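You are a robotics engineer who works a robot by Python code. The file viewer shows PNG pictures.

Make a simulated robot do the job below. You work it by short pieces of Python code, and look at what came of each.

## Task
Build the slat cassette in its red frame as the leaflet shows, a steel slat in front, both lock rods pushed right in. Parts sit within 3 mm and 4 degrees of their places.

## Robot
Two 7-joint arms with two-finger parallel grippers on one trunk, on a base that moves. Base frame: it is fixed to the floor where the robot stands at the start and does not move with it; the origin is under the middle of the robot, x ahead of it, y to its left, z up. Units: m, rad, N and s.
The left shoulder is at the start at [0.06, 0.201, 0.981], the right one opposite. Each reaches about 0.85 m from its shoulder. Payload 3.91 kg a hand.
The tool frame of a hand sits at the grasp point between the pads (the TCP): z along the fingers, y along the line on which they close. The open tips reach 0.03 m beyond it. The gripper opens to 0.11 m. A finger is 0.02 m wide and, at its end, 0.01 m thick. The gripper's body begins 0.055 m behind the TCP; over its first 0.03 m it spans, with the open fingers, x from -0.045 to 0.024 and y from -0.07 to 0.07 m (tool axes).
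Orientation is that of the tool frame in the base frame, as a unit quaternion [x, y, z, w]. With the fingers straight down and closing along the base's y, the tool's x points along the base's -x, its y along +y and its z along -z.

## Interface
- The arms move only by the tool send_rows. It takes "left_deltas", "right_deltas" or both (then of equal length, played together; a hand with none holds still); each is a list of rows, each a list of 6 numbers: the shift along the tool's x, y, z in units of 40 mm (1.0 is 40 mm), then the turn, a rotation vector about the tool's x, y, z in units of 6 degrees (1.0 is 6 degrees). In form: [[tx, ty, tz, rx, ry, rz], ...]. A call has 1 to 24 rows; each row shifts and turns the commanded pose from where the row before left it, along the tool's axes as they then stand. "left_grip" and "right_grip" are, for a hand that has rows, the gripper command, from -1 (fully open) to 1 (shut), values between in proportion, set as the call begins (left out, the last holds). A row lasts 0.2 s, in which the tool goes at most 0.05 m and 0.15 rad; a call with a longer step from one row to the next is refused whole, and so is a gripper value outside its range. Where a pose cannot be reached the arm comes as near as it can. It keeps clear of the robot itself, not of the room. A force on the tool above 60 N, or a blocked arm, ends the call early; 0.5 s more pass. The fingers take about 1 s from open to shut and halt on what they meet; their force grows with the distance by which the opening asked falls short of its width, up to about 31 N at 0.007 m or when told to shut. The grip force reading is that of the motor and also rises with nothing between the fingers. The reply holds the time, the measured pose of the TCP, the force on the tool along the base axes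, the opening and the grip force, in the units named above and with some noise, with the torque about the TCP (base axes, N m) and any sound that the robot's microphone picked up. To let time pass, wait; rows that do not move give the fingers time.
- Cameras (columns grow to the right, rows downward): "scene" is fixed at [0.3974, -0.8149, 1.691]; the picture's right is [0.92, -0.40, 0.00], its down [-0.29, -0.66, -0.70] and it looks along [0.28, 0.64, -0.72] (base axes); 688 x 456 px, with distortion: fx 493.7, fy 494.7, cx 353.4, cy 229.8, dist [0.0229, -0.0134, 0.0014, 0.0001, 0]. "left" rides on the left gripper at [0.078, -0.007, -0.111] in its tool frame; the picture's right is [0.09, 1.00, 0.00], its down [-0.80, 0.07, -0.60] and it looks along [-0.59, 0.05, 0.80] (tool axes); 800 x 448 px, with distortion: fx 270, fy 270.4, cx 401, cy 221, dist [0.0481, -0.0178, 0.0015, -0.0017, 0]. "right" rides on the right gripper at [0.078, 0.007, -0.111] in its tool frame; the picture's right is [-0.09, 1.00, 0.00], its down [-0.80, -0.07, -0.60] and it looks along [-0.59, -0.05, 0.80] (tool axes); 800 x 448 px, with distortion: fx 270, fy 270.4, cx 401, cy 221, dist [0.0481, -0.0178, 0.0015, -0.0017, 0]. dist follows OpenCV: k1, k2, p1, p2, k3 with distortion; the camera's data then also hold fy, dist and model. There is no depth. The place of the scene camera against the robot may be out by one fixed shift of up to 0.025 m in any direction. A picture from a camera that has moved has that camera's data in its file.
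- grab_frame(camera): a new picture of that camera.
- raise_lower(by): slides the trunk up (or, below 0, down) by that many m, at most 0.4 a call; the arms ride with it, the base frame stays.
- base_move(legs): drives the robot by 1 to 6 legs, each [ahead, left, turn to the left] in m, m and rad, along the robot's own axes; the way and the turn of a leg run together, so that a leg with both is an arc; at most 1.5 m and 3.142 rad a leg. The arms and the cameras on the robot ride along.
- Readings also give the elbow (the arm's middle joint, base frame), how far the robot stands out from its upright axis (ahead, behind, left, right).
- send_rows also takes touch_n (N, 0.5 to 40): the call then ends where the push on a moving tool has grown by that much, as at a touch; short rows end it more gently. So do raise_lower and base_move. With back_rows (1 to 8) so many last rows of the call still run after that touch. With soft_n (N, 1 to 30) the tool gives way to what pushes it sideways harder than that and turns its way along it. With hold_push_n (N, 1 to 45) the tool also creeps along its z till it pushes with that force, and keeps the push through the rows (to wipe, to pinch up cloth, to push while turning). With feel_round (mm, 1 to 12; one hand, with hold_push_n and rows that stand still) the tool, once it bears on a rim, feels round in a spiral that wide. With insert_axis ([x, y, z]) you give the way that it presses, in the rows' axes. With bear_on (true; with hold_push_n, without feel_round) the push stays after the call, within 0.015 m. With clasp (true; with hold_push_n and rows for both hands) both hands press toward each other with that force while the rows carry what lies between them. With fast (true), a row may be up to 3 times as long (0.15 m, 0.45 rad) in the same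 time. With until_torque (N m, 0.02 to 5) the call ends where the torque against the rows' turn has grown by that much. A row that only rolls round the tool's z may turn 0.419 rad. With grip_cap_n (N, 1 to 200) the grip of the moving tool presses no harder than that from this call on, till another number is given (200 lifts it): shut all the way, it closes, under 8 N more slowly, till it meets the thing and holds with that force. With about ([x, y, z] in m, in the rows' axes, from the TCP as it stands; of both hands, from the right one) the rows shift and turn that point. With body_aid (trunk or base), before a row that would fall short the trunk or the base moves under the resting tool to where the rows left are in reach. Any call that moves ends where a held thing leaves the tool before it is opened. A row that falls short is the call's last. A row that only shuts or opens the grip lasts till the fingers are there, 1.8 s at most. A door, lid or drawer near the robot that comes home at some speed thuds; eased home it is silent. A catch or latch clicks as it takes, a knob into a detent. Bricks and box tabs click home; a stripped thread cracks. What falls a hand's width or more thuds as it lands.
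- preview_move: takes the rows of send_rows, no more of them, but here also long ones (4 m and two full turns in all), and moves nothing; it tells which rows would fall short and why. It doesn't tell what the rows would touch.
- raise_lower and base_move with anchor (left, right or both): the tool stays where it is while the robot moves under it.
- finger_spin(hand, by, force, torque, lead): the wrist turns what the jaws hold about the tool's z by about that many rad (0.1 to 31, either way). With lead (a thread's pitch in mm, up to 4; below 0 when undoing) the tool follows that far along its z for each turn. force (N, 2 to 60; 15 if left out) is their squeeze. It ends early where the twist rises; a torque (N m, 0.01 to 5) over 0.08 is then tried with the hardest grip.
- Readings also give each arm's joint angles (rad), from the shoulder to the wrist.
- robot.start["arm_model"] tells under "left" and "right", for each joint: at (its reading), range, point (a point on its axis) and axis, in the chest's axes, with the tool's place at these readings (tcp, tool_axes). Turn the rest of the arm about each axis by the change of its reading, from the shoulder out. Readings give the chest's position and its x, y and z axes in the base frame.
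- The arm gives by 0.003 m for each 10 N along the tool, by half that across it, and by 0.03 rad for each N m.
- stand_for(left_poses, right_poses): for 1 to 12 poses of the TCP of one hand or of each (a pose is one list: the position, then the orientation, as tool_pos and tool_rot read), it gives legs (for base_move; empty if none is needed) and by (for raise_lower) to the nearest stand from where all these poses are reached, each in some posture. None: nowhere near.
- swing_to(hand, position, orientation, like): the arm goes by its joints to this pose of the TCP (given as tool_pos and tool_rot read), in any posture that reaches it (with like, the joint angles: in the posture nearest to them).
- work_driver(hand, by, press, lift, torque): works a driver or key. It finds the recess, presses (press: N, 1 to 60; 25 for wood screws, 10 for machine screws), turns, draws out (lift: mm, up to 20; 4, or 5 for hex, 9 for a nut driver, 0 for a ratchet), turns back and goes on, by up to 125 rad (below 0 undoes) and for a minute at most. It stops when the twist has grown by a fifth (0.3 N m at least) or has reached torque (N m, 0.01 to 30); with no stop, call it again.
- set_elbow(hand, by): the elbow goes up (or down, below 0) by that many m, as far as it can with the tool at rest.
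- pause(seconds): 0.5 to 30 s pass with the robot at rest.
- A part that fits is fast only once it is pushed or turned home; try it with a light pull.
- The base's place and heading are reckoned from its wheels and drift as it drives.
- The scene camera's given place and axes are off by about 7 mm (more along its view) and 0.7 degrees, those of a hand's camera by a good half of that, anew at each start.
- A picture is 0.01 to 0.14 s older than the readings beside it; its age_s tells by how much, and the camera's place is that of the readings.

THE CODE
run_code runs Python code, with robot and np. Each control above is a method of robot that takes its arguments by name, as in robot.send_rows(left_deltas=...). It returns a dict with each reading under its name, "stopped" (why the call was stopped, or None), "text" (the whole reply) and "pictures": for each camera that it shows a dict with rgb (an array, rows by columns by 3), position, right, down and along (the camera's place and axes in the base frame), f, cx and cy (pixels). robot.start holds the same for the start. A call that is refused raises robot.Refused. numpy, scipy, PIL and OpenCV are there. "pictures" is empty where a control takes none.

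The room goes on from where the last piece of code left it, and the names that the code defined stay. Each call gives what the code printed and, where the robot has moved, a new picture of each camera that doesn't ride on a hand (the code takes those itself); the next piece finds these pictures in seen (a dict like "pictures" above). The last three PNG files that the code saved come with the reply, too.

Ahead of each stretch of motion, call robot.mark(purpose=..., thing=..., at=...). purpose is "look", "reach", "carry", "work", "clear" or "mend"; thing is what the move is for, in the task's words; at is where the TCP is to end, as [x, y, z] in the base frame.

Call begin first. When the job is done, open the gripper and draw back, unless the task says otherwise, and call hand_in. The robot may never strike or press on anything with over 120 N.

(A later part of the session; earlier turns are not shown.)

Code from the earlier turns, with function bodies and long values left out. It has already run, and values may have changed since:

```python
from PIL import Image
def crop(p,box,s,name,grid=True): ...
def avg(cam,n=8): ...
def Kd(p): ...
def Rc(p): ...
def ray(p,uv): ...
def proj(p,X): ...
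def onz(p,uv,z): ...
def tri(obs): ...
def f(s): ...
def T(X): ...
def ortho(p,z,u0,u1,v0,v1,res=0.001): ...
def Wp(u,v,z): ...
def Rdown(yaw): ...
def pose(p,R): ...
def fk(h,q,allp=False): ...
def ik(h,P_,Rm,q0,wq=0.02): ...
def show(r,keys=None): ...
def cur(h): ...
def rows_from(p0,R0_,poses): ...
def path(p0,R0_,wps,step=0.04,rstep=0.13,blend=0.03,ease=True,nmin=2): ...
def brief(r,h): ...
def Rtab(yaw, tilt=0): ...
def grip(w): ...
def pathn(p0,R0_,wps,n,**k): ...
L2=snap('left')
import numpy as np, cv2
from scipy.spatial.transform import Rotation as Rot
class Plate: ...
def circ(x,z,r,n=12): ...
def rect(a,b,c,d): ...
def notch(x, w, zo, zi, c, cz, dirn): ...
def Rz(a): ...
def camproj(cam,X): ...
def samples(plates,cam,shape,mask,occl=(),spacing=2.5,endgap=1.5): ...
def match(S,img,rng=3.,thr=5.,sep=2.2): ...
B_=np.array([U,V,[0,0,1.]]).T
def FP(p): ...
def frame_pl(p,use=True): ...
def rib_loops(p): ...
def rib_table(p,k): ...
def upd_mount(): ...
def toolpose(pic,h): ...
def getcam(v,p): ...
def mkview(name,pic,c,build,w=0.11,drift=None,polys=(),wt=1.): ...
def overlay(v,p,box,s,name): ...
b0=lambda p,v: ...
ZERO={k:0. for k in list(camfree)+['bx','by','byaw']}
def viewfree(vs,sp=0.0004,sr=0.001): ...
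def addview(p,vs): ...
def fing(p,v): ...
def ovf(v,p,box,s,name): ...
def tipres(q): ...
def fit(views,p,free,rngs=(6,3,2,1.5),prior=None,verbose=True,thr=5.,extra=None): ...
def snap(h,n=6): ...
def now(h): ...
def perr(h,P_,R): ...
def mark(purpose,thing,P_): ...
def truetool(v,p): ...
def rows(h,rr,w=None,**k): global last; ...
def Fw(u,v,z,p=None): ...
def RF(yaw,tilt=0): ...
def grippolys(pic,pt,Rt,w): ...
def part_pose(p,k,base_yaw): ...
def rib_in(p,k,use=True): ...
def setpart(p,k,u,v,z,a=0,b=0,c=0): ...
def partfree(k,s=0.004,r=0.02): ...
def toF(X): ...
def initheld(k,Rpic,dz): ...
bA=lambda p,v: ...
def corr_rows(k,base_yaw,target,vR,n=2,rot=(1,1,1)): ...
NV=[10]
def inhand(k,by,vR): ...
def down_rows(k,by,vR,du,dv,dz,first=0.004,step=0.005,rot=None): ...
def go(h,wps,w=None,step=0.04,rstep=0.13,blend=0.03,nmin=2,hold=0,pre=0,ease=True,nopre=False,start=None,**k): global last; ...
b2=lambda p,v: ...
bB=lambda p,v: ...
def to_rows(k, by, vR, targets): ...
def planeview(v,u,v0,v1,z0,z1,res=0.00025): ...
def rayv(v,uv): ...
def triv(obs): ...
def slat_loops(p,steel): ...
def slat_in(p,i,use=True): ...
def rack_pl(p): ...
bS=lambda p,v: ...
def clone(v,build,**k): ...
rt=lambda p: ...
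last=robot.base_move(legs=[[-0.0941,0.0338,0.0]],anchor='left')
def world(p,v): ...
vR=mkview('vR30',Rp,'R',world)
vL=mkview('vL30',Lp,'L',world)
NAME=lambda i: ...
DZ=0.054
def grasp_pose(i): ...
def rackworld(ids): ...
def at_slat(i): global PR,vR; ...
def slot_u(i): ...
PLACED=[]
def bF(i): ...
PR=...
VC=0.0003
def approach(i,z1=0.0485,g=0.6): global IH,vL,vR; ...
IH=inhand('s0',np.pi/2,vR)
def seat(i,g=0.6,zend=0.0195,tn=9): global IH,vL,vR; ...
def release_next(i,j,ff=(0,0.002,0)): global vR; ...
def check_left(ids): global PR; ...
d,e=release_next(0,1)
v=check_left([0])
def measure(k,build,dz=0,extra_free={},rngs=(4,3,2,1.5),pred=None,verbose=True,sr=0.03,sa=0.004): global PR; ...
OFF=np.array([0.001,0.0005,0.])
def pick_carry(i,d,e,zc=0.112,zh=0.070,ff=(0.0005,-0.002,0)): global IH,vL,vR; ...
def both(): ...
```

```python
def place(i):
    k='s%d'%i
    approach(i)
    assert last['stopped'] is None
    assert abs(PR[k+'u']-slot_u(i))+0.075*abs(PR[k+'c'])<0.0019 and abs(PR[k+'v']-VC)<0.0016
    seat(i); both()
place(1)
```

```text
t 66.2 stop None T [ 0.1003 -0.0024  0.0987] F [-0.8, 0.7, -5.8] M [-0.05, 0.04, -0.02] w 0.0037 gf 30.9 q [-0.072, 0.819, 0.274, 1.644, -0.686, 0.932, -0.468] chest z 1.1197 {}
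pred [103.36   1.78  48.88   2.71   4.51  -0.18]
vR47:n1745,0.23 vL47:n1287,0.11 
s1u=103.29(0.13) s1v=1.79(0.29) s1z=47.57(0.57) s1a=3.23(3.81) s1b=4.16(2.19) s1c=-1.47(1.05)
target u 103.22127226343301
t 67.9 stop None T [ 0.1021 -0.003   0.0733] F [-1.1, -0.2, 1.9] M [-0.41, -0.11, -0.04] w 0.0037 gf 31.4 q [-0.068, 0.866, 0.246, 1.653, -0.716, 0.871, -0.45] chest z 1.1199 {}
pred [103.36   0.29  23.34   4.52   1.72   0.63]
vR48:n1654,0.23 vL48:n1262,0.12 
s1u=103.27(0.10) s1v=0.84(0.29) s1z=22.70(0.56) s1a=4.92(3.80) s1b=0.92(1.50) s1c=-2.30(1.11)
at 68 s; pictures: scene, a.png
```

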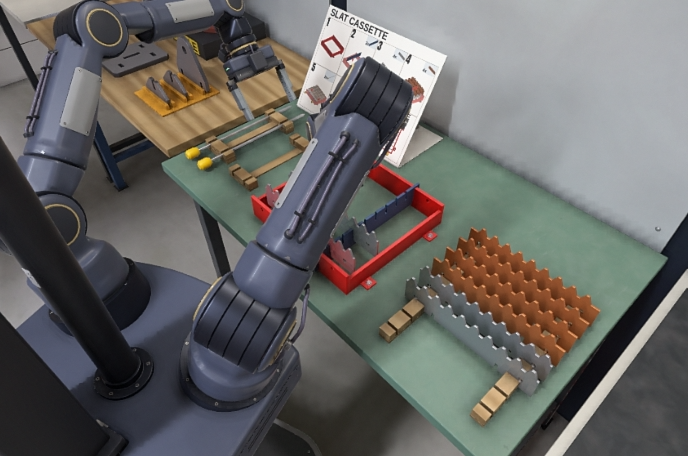

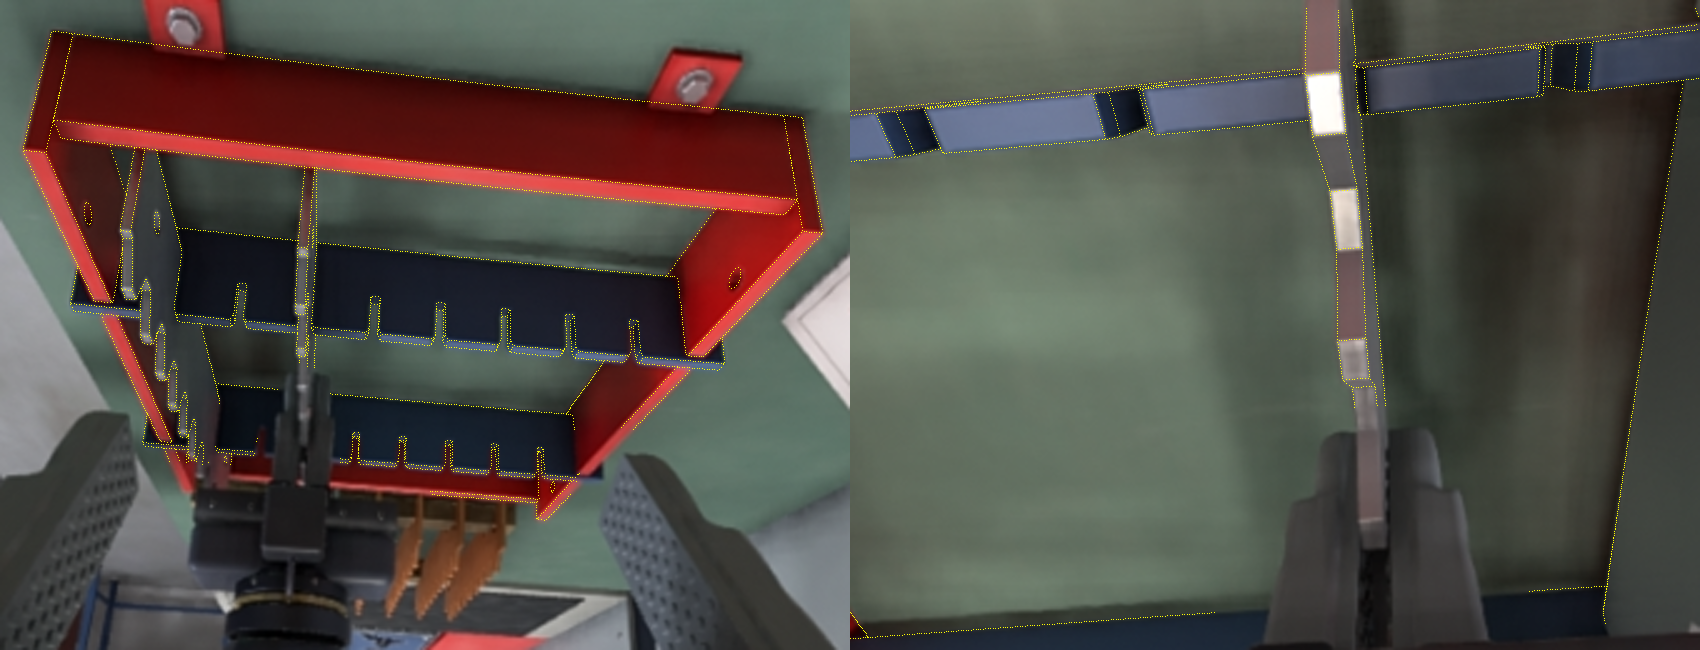

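```python
d,e=release_next(1,2,ff=(-0.001,0.002,0.001))
v=check_left([0,1]); a=overlay(v,PR,(255,0,595,260),2.5,None); b=overlay(vR,PR,(190,0,530,260),2.5,None); Image.fromarray(np.hstack([a,b])).save('a.png')
```

```text
t 68.9 stop None T [ 0.1022 -0.0055  0.0757] F [0.8, 0.0, -0.3] M [0.02, 0.04, 0.03] w 0.0181 gf 0.1 q [-0.066, 0.864, 0.248, 1.651, -0.712, 0.874, -0.454] chest z 1.1197 {'left_mean force': [0.27, -0.03, 0.08], 'right_mean force': [-0.52, 0.06, -1.31]}
t 73.0 stop None T [ 0.0818 -0.4024  0.0574] F [-0.7, -0.7, 0.5] M [0.0, 0.01, 0.0] w 0.0181 gf 0.1 q [0.792, 0.456, 0.077, 1.908, -0.534, 0.606, -1.536] chest z 1.1198 {}
 rows 16 err [-0.22 -0.23 -2.23] [-2. -0.  1.]
view off [ 0.6051 -0.3538 -0.6404  0.1592  0.3485 -0.6235] slat in tool [ 1.2622 -0.751  -1.8508] rot to go [ 0.2443 -1.7608  0.3391]
vL50:n1316,0.11 
s0u=35.43(0.48) s0v=0.22(0.68) s0z=24.19(1.61) s0a=1.09(10.22) s0b=0.76(5.83) s0c=-1.26(2.43) s1u=103.34(0.42) s1v=0.29(0.70) s1z=23.32(2.87) s1a=-0.29(14.77) s1b=-2.47(7.96) s1c=-1.10(2.77)
at 73 s; pictures: scene, a.png
```

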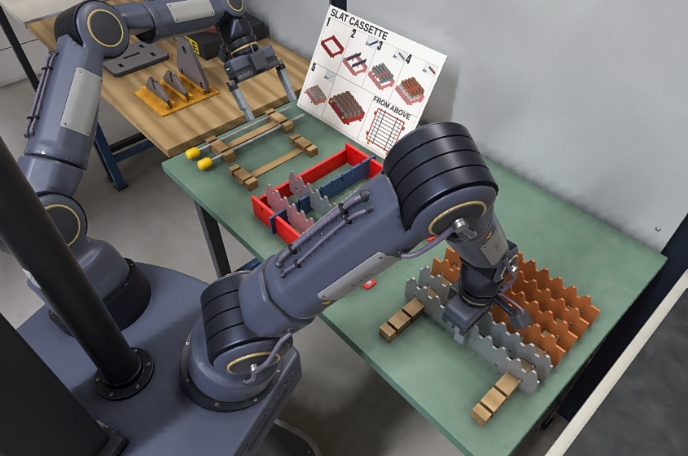

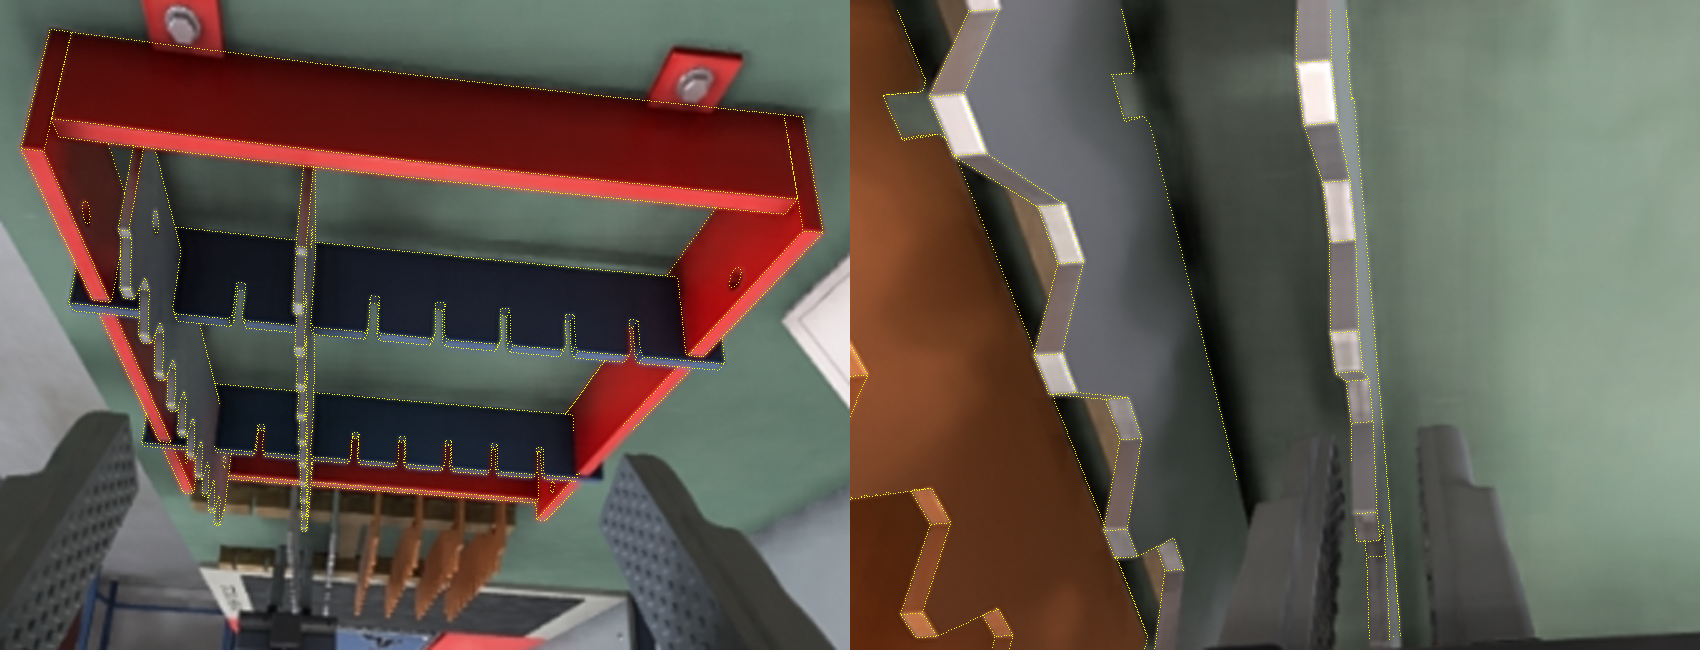

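```python
pick_carry(2,d,e,zc=0.115,ff=(0,-0.001,0)); both()
```

```text
t 73.7 stop None T [ 0.0809 -0.4031  0.057 ] F [-0.3, 0.0, 0.7] M [-0.13, -0.02, -0.04] w 0.0035 gf 31.2 q [0.794, 0.459, 0.079, 1.901, -0.531, 0.613, -1.539] chest z 1.1198 {'left_mean force': [-0.16, 0.19, 0.23], 'right_mean force': [0.07, -0.14, 0.44]}
t 78.1 stop None T [ 0.1683 -0.0032  0.1247] F [0.4, 0.3, -5.6] M [-0.01, 0.01, -0.01] w 0.0041 gf 30.6 q [-0.033, 0.874, 0.284, 1.389, -0.644, 1.084, -0.634] chest z 1.12 {'left_mean force': [-0.3, -0.17, 0.43], 'right_mean force': [0.13, 0.14, -5.73]}
 rows 18 err [-2.23  1.7   0.92] [0.  2.7 2.2]
pred [169.95   0.74  71.92   0.03   2.67   2.17]
vR51:n1899,0.23 vL51:n1329,0.12 
s2u=169.84(0.13) s2v=0.78(0.29) s2z=70.87(0.54) s2a=0.50(3.72) s2b=0.37(2.29) s2c=0.21(1.23)
target u 171.22127226343304 in hand [ 0.0924  0.1393 53.128 ] [ 1.809  -4.0347 -0.4566]
at 78 s; pictures: scene, a.png
```

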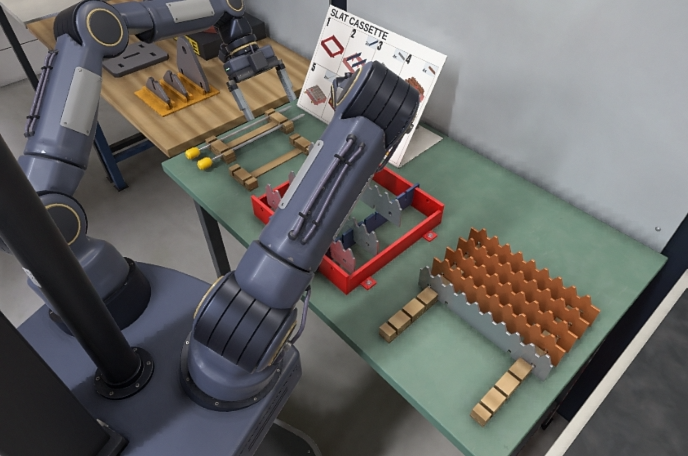

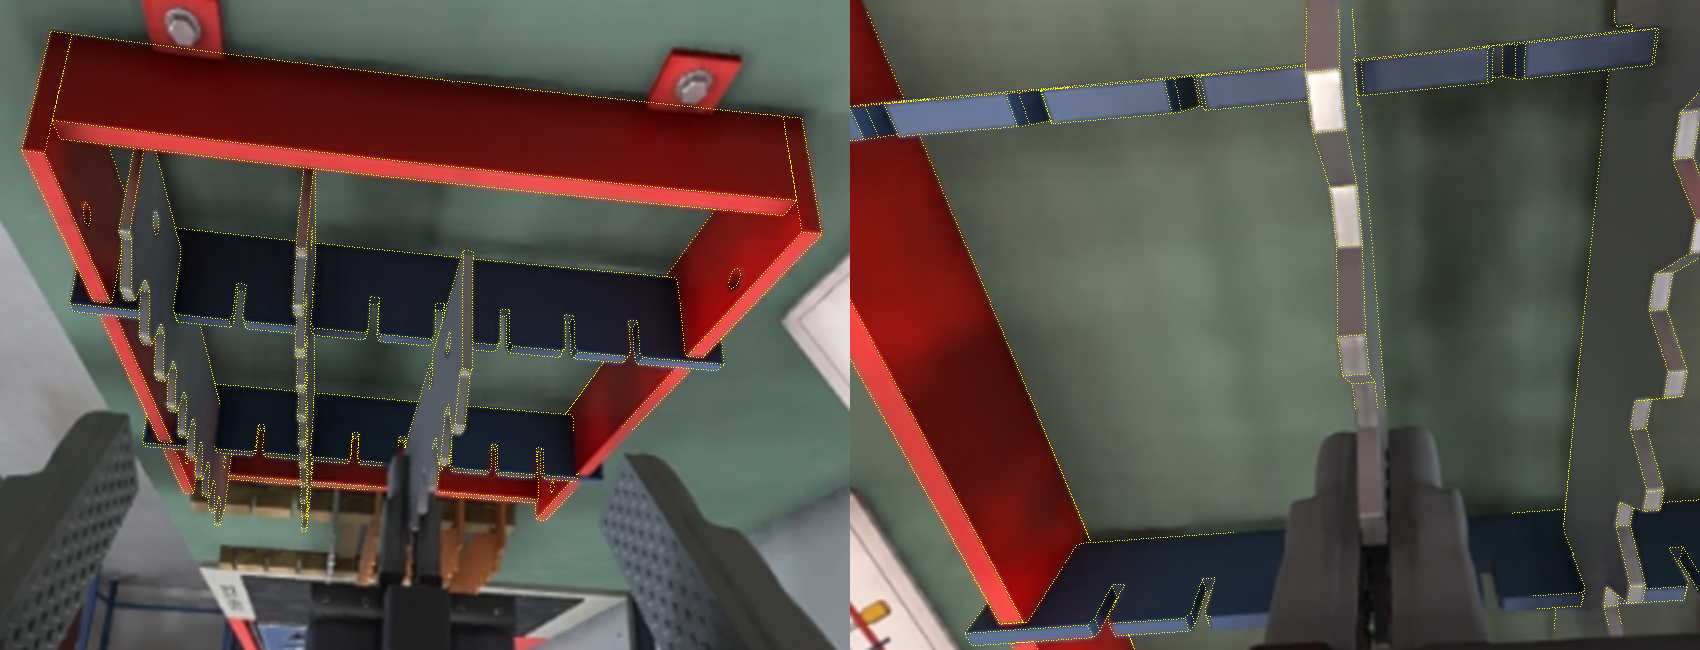

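```python
place(2)
```

```text
t 79.6 stop None T [ 0.17   -0.0057  0.1003] F [-3.2, 0.0, -5.5] M [-0.04, 0.1, -0.02] w 0.0041 gf 31.1 q [-0.021, 0.913, 0.271, 1.389, -0.656, 1.045, -0.634] chest z 1.12 {}
pred [171.92  -0.92  48.53   1.17   5.62   0.13]
vR52:n1851,0.27 vL52:n1325,0.12 
s2u=171.45(0.10) s2v=-1.02(0.29) s2z=48.56(0.56) s2a=1.24(3.74) s2b=6.24(1.66) s2c=-1.27(1.18)
target u 171.22127226343304
t 81.5 stop None T [ 0.1683 -0.0039  0.0761] F [-1.8, -0.7, 0.8] M [-0.17, 0.04, -0.01] w 0.0041 gf 31.1 q [-0.021, 0.956, 0.248, 1.401, -0.682, 0.981, -0.616] chest z 1.1202 {}
pred [172.59   0.34  22.56   3.6   -5.36   3.86]
vR53:n1907,0.30 vL53:n1324,0.12 
s2u=171.38(0.09) s2v=0.68(0.29) s2z=22.71(0.60) s2a=3.72(3.80) s2b=-5.45(1.46) s2c=2.76(1.07)
at 82 s; pictures: scene, a.png
```

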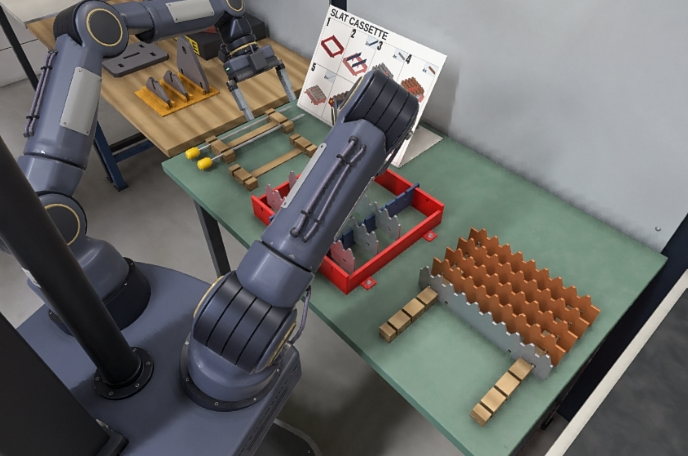

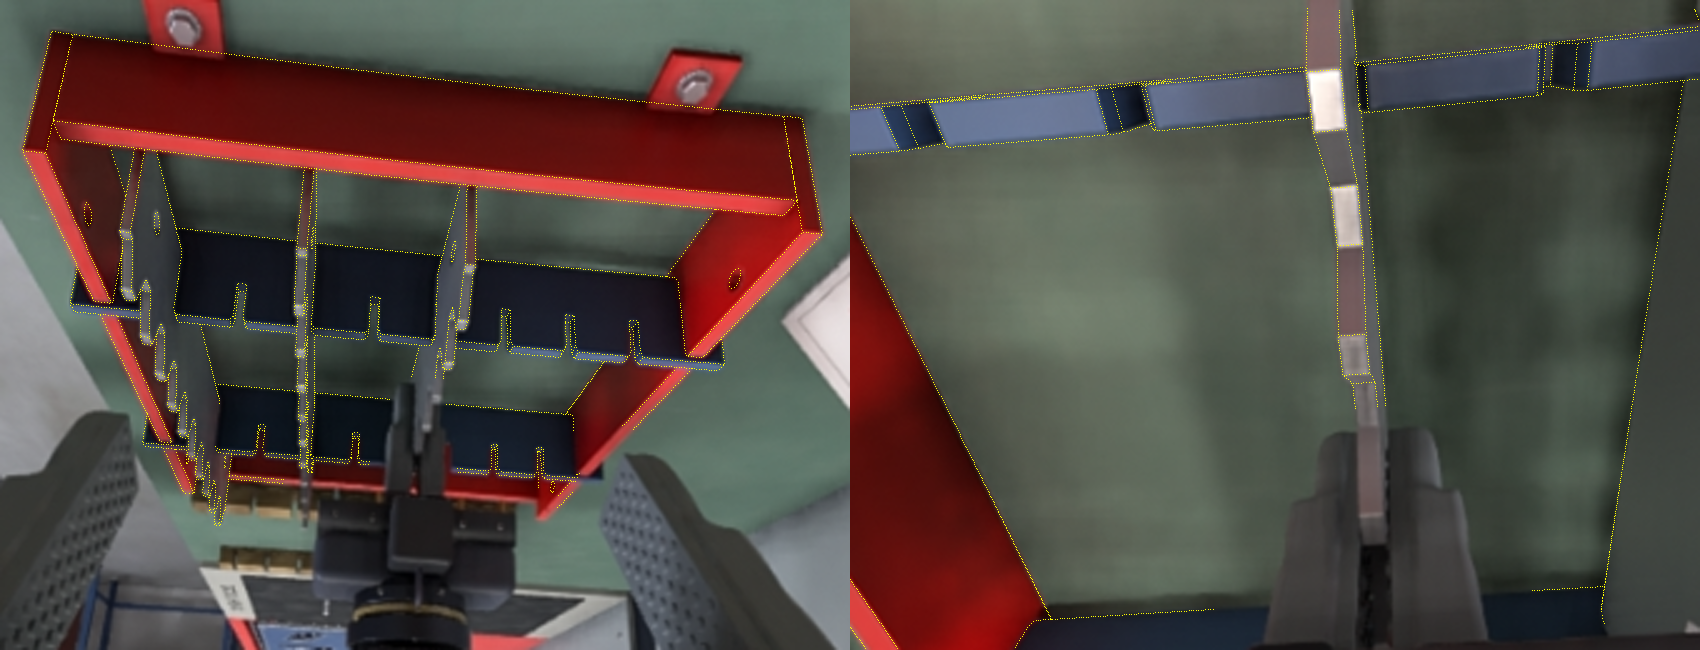

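```python
def nxt(i,j):
    global d,e
    d,e=release_next(i,j,ff=(-0.001,0.0015,0.0015))
    v=check_left([i]); a=overlay(v,PR,(255,0,595,260),2.5,None); b=overlay(vR,PR,(190,0,530,260),2.5,None); Image.fromarray(np.hstack([a,b])).save('a.png')
nxt(2,3)
```

```text
t 83.2 stop None T [ 0.1695 -0.0041  0.0759] F [-1.2, -0.1, 0.4] M [-0.01, 0.01, -0.01] w 0.0177 gf 0.1 q [-0.019, 0.956, 0.248, 1.4, -0.681, 0.984, -0.618] chest z 1.1201 {'left_mean force': [-0.17, -0.02, 0.2], 'right_mean force': [-0.38, 0.02, -1.24]}
t 87.0 stop None T [ 0.1254 -0.4052  0.057 ] F [0.2, 0.4, -0.4] M [0.0, 0.03, 0.01] w 0.0177 gf 0.1 q [0.822, 0.538, 0.173, 1.744, -0.56, 0.714, -1.51] chest z 1.1194 {}
 rows 16 err [ 1.73 -2.83 -1.62] [0.8 0.7 2.1]
view off [ 0.6255  0.8385 -0.2579 -0.8855  1.1472  0.416 ] slat in tool [-0.7934  1.4155 -0.4187] rot to go [2.0365 0.2978 2.5512]
vL55:n1380,0.11 
s2u=171.20(0.42) s2v=0.27(0.69) s2z=23.58(2.14) s2a=-0.78(13.25) s2b=-2.79(7.03) s2c=0.29(2.46)
at 87 s; pictures: scene, a.png
```

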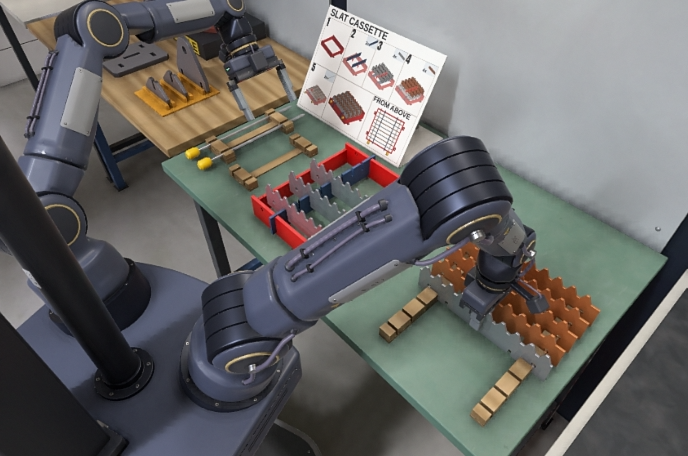

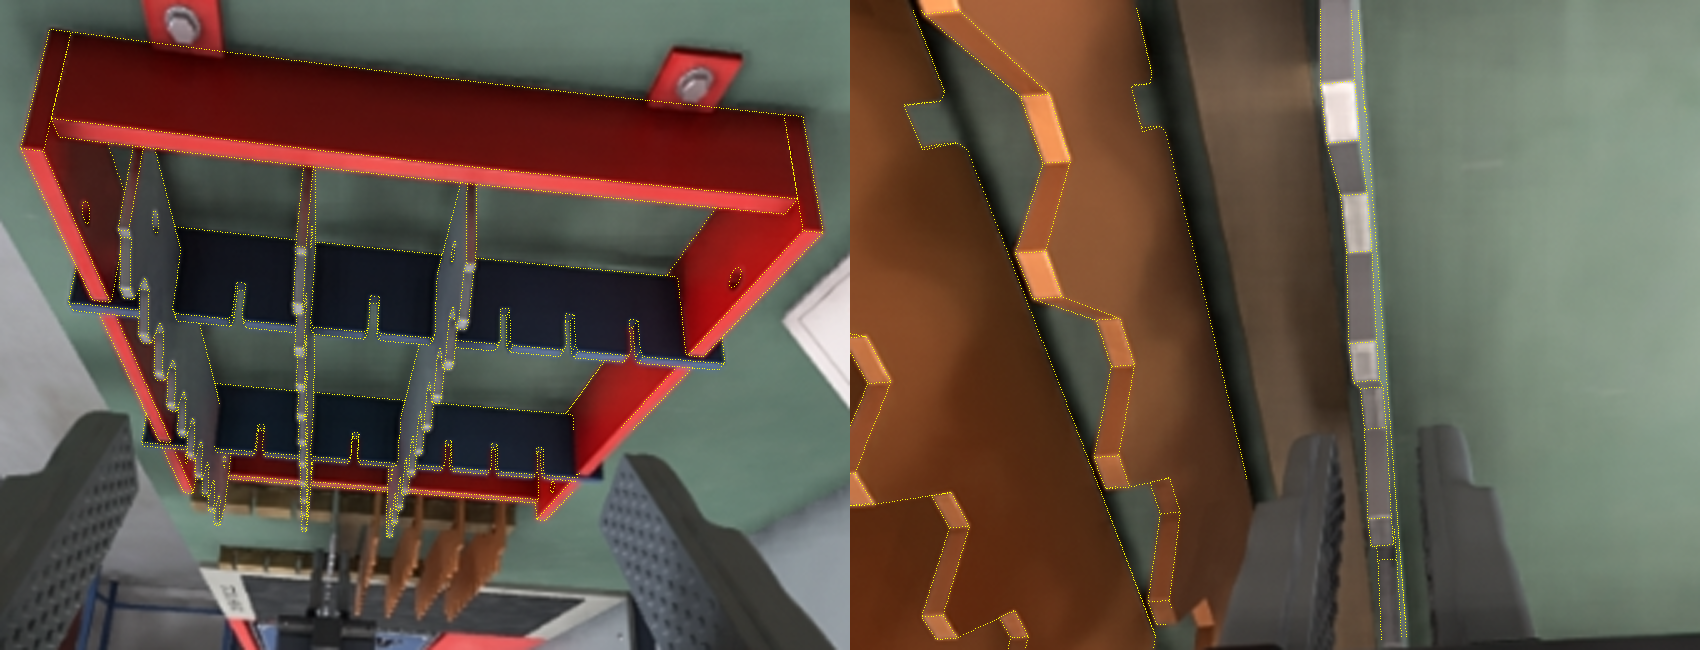

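```python
pick_carry(3,d,e,zc=0.115,ff=(0,-0.001,0)); both()
```

```text
t 87.7 stop None T [ 0.1236 -0.4029  0.0585] F [0.7, 0.0, 0.0] M [0.0, -0.05, -0.01] w 0.004 gf 31.0 q [0.82, 0.534, 0.171, 1.752, -0.562, 0.71, -1.504] chest z 1.1194 {'left_mean force': [0.15, 0.41, 0.09], 'right_mean force': [0.73, 0.21, -0.33]}
t 91.5 stop None T [ 0.2371 -0.0053  0.1244] F [0.2, -0.3, -4.8] M [0.01, -0.04, -0.03] w 0.004 gf 31.3 q [0.0, 1.009, 0.293, 1.072, -0.637, 1.215, -0.791] chest z 1.1182 {'left_mean force': [-0.42, -0.4, 0.01], 'right_mean force': [-0.06, 0.1, -5.57]}
 rows 18 err [-0.99  0.1  -0.57] [ 3.3 -1.5 -1. ]
pred [239.42  -0.57  70.43   3.25  -1.49  -1.04]
vR56:n1921,0.29 vL56:n1383,0.11 
s3u=239.67(0.10) s3v=-0.62(0.28) s3z=70.42(0.40) s3a=4.83(3.24) s3b=-4.16(1.60) s3c=-0.51(1.24)
target u 239.22127226343304 in hand [ 0.5672  0.085  53.4673] [ 1.4609 -1.8789  0.6126]
at 91 s; pictures: scene, a.png
```

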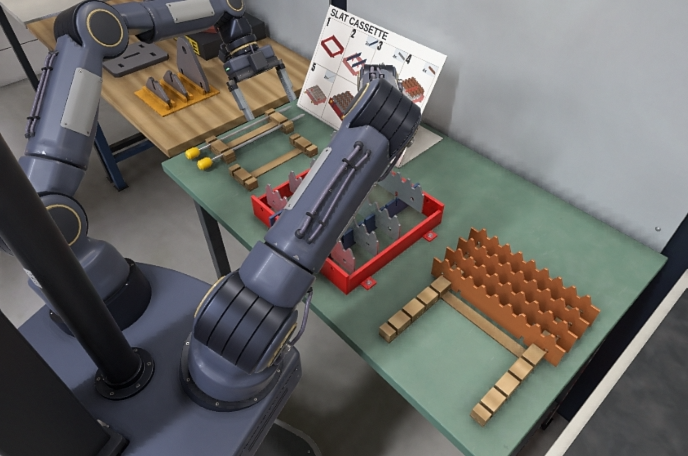

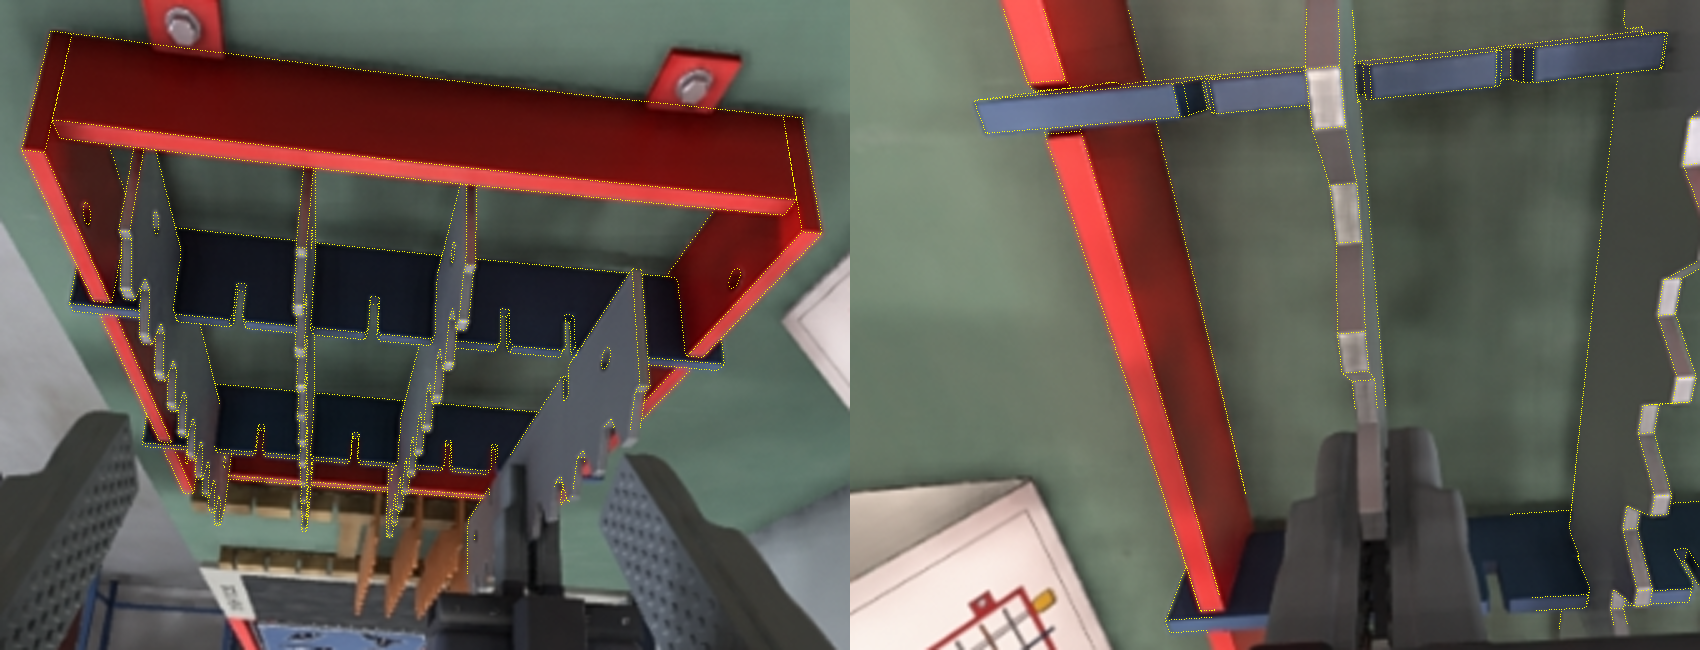

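```python
place(3)
```

```text
t 93.8 stop None T [ 0.2351 -0.0021  0.101 ] F [3.8, 2.7, -5.6] M [0.13, -0.21, -0.02] w 0.004 gf 31.1 q [0.002, 1.038, 0.278, 1.087, -0.649, 1.168, -0.773] chest z 1.1183 {}
pred [238.87  -0.01  49.23   0.84  -8.88  -1.95]
vR57:n2013,0.33 vL57:n1404,0.12 
s3u=238.70(0.09) s3v=1.86(0.28) s3z=48.40(0.46) s3a=1.91(3.37) s3b=-8.53(1.56) s3c=-1.34(1.10)
target u 239.22127226343304
t 95.5 stop None T [ 0.2375 -0.0027  0.0759] F [2.0, 1.9, 0.8] M [-0.05, -0.07, -0.01] w 0.004 gf 31.1 q [0.014, 1.08, 0.267, 1.086, -0.654, 1.129, -0.777] chest z 1.1184 {}
pred [238.     0.64  23.24   2.1   -0.51  -2.25]
vR58:n1751,0.34 vL58:n1378,0.12 
s3u=238.70(0.09) s3v=0.72(0.28) s3z=22.93(0.49) s3a=3.00(3.58) s3b=-4.67(1.64) s3c=-1.00(1.14)
at 95 s; pictures: scene, a.png
```

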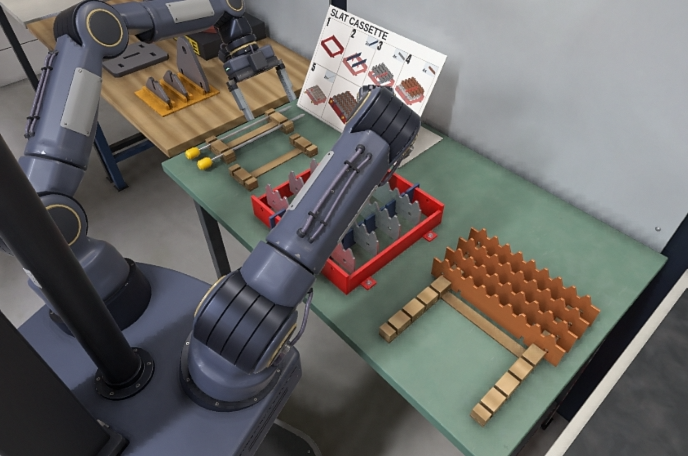

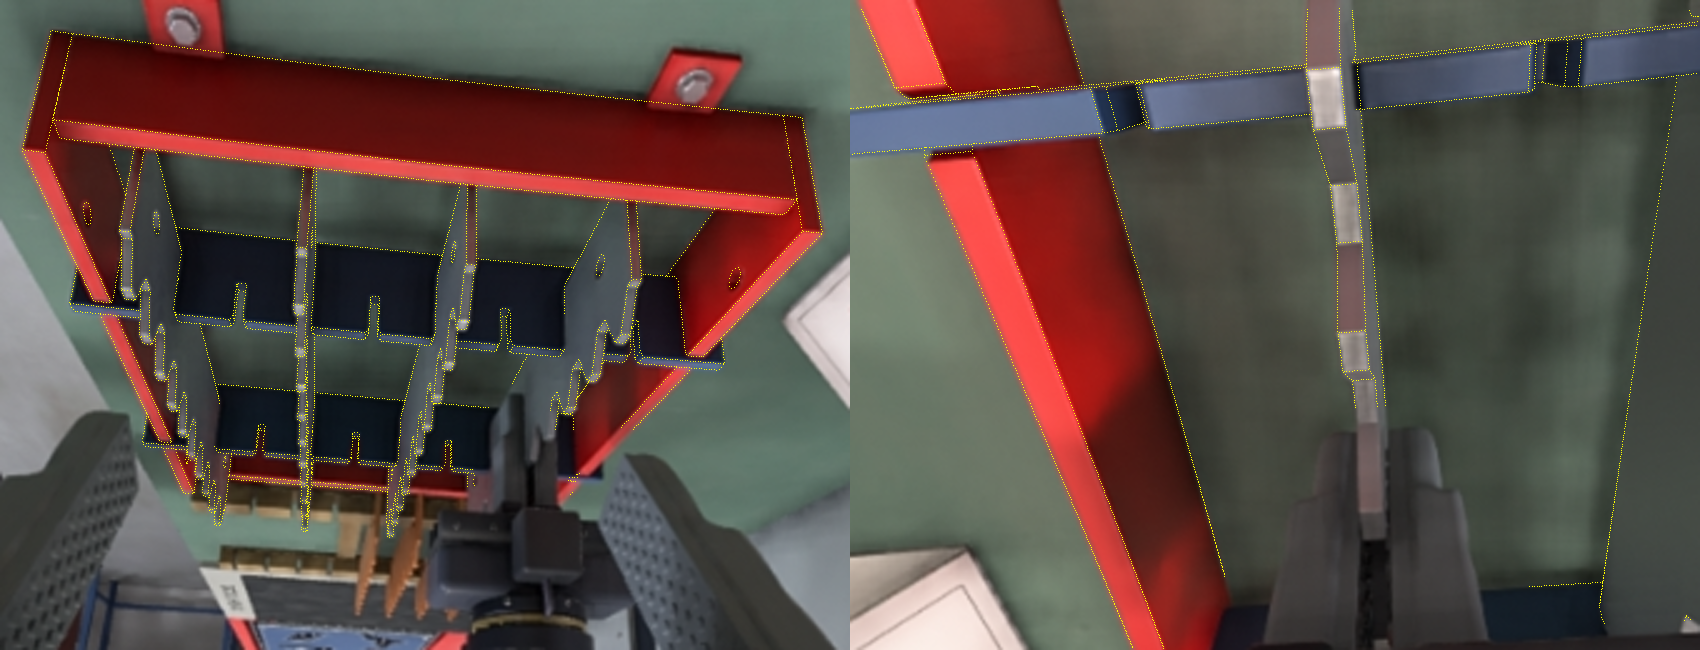

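```python
nxt(3,4)
Image.fromarray(L2['rgb'][50:200,580:750][::-1,::-1]).resize((1190,1050),Image.LANCZOS).save('b.png')
```

```text
t 97.3 stop None T [ 0.2383 -0.0045  0.0782] F [1.1, 0.3, 0.6] M [-0.01, 0.02, -0.01] w 0.0176 gf 0.0 q [0.016, 1.084, 0.267, 1.079, -0.653, 1.134, -0.78] chest z 1.1183 {'left_mean force': [0.1, -0.17, -0.04], 'right_mean force': [-0.32, 0.01, -1.28]}
t 101.3 stop None T [ 0.1665 -0.4034  0.0567] F [-0.6, -0.2, -0.4] M [0.02, 0.03, 0.03] w 0.0176 gf 0.0 q [0.808, 0.621, 0.218, 1.587, -0.572, 0.812, -1.494] chest z 1.1179 {}
 rows 16 err [-0.97 -0.52 -1.8 ] [ 0.   3.8 -1. ]
view off [ 2.1733  0.4303 -1.0392 -0.8382  1.7805  1.0828] slat in tool [ 0.6517 -0.0698 -1.3672] rot to go [ 5.7964 -0.1871  0.0485]
vL60:n1439,0.12 
s3u=239.09(0.47) s3v=0.33(0.66) s3z=23.33(1.51) s3a=1.14(9.97) s3b=-7.42(7.26) s3c=-2.15(2.23)
at 101 s; pictures: scene, a.png, b.png
```

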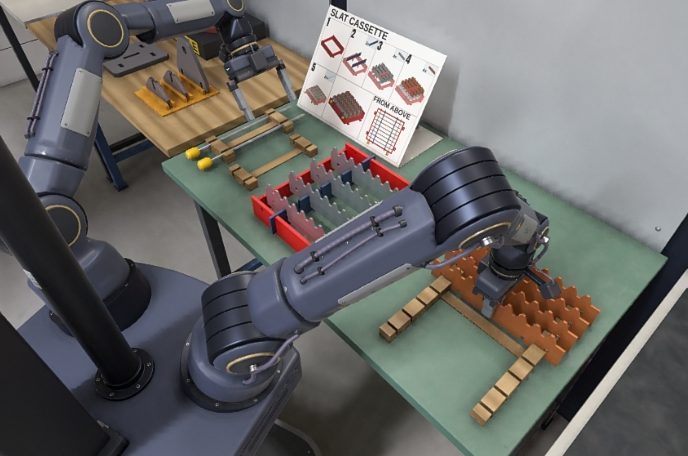

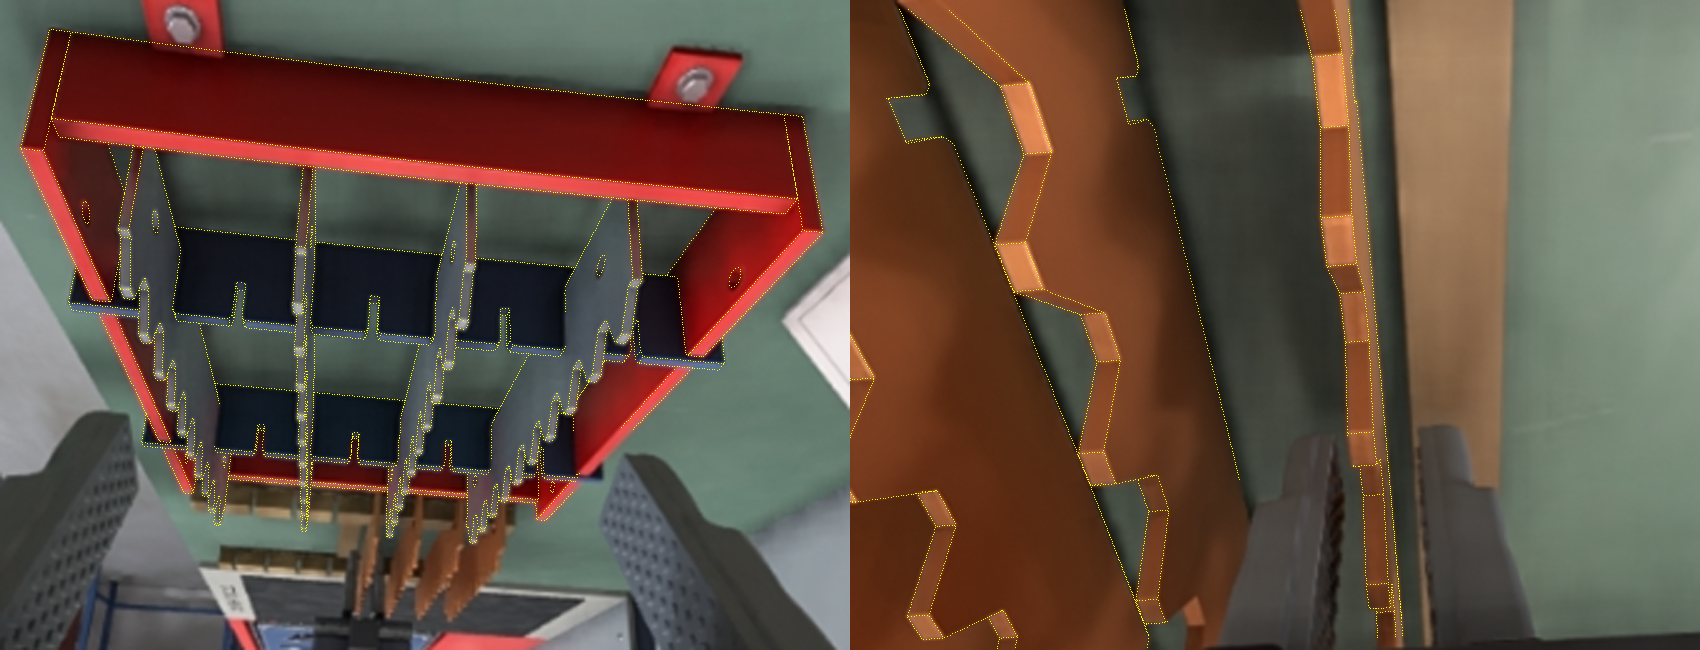

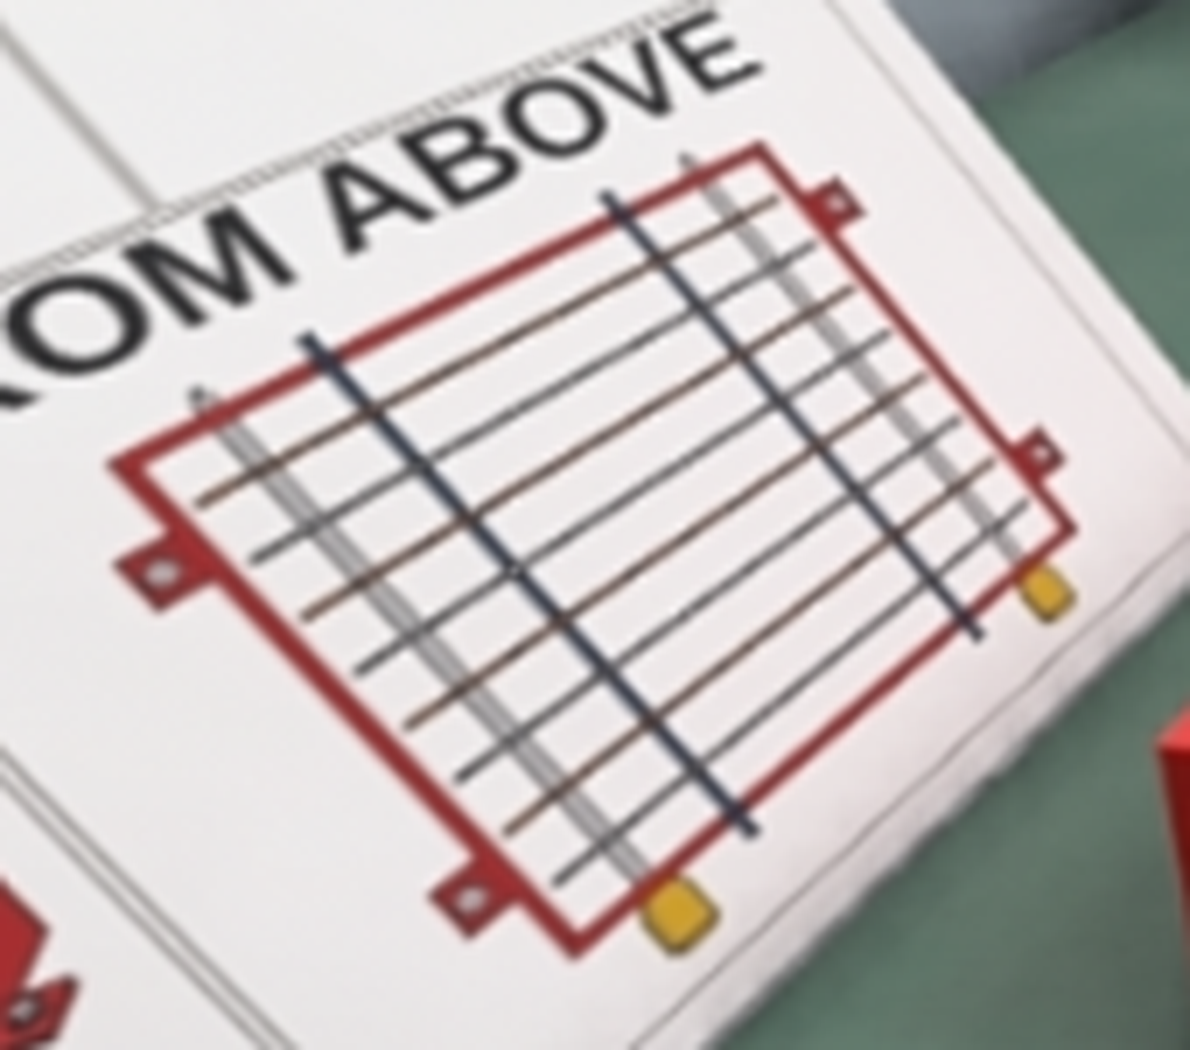

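```python
pick_carry(4,d,e,zc=0.118,ff=(0,-0.001,0)); both()
```

```text
t 102.5 stop None T [ 0.1673 -0.4035  0.0566] F [0.8, -0.4, 0.6] M [-0.02, -0.01, -0.01] w 0.0039 gf 30.9 q [0.81, 0.623, 0.218, 1.581, -0.572, 0.815, -1.497] chest z 1.1179 {'left_mean force': [0.2, -0.17, -0.58], 'right_mean force': [0.43, -0.55, 0.01]}
t 106.9 stop None T [ 0.0678 -0.0074  0.1236] F [-0.4, 0.9, -5.9] M [-0.03, -0.01, 0.01] w 0.0039 gf 31.0 q [-0.066, 0.73, 0.347, 1.752, -0.703, 0.956, -0.386] chest z 1.1193 {'left_mean force': [-0.02, 0.21, -0.04], 'right_mean force': [0.23, 0.2, -6.48]}
 rows 18 err [-0.79 -2.17  1.01] [-0.3  6.1 -0.3]
pred [69.23 -3.05 72.01 -0.31  6.15 -0.26]
vR61:n2507,0.28 vL61:n1439,0.13 
s4u=70.32(0.09) s4v=-1.63(0.29) s4z=71.62(0.63) s4a=-0.25(3.35) s4b=2.27(1.74) s4c=0.09(1.02)
target u 69.22127226343301 in hand [-0.4396  0.2031 52.3734] [ 1.5821  0.4356 -1.4097]
at 107 s; pictures: scene, a.png
```

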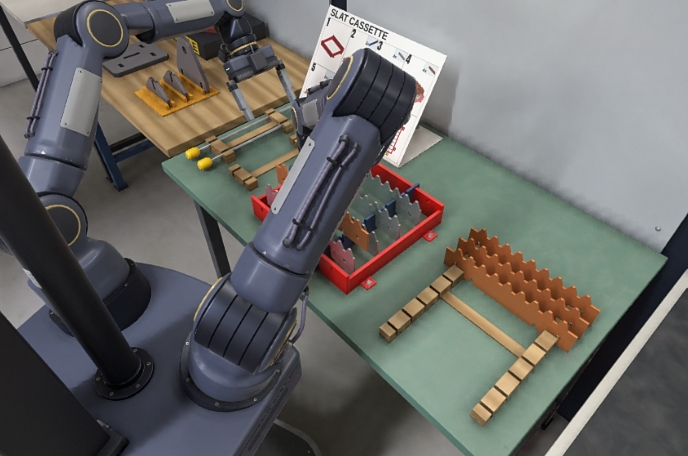

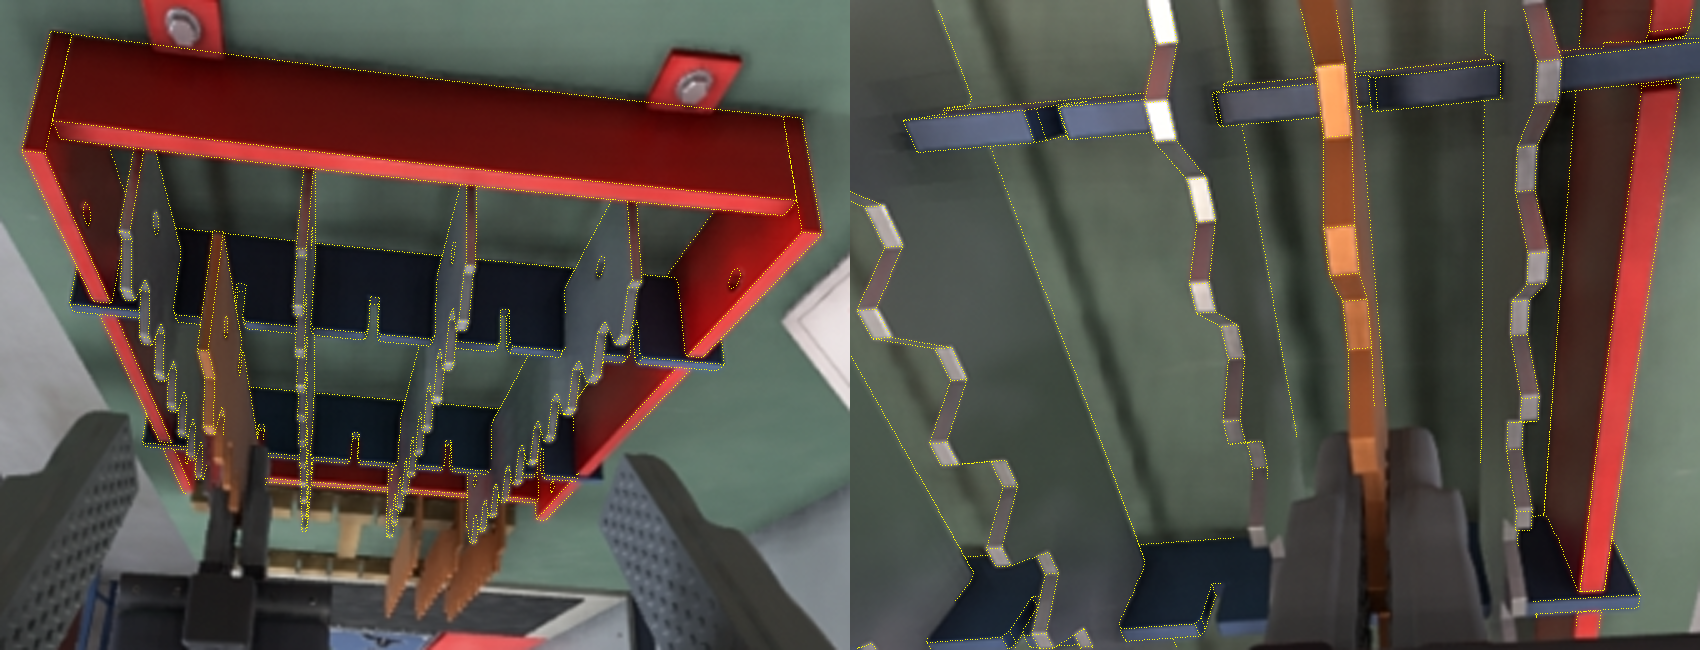

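```python
place(4)
```

```text
t 108.5 stop None T [ 0.0653 -0.0035  0.0991] F [1.7, -1.2, -5.9] M [-0.06, -0.08, -0.1] w 0.0039 gf 30.6 q [-0.079, 0.778, 0.318, 1.765, -0.738, 0.897, -0.349] chest z 1.1193 {}
pred [68.88  1.33 47.91 -1.93  1.77 -2.45]
vR62:n2334,0.29 vL62:n1426,0.12 
s4u=68.39(0.09) s4v=1.02(0.27) s4z=47.42(0.60) s4a=-1.55(3.28) s4b=1.30(1.69) s4c=-3.95(0.93)
target u 69.22127226343301
t 110.8 stop stopped in row 7 (right hand): the force on the tool changed by as much as was asked; the commanded pose now lies on the row's line, as far along as the tool got T [ 0.0648 -0.0037  0.0766] F [2.6, -1.9, -3.6] M [0.11, -0.01, -0.07] w 0.0039 gf 30.8 q [-0.066, 0.827, 0.305, 1.777, -0.792, 0.841, -0.314] chest z 1.1191 {}
pred [68.19  0.93 24.7   1.29 -3.85  0.76]
vR63:n2248,0.31 vL63:n1433,0.12 
s4u=68.81(0.09) s4v=0.80(0.24) s4z=24.02(0.58) s4a=1.51(3.26) s4b=-5.71(1.53) s4c=-1.72(0.96)
at 111 s; pictures: scene, a.png
```

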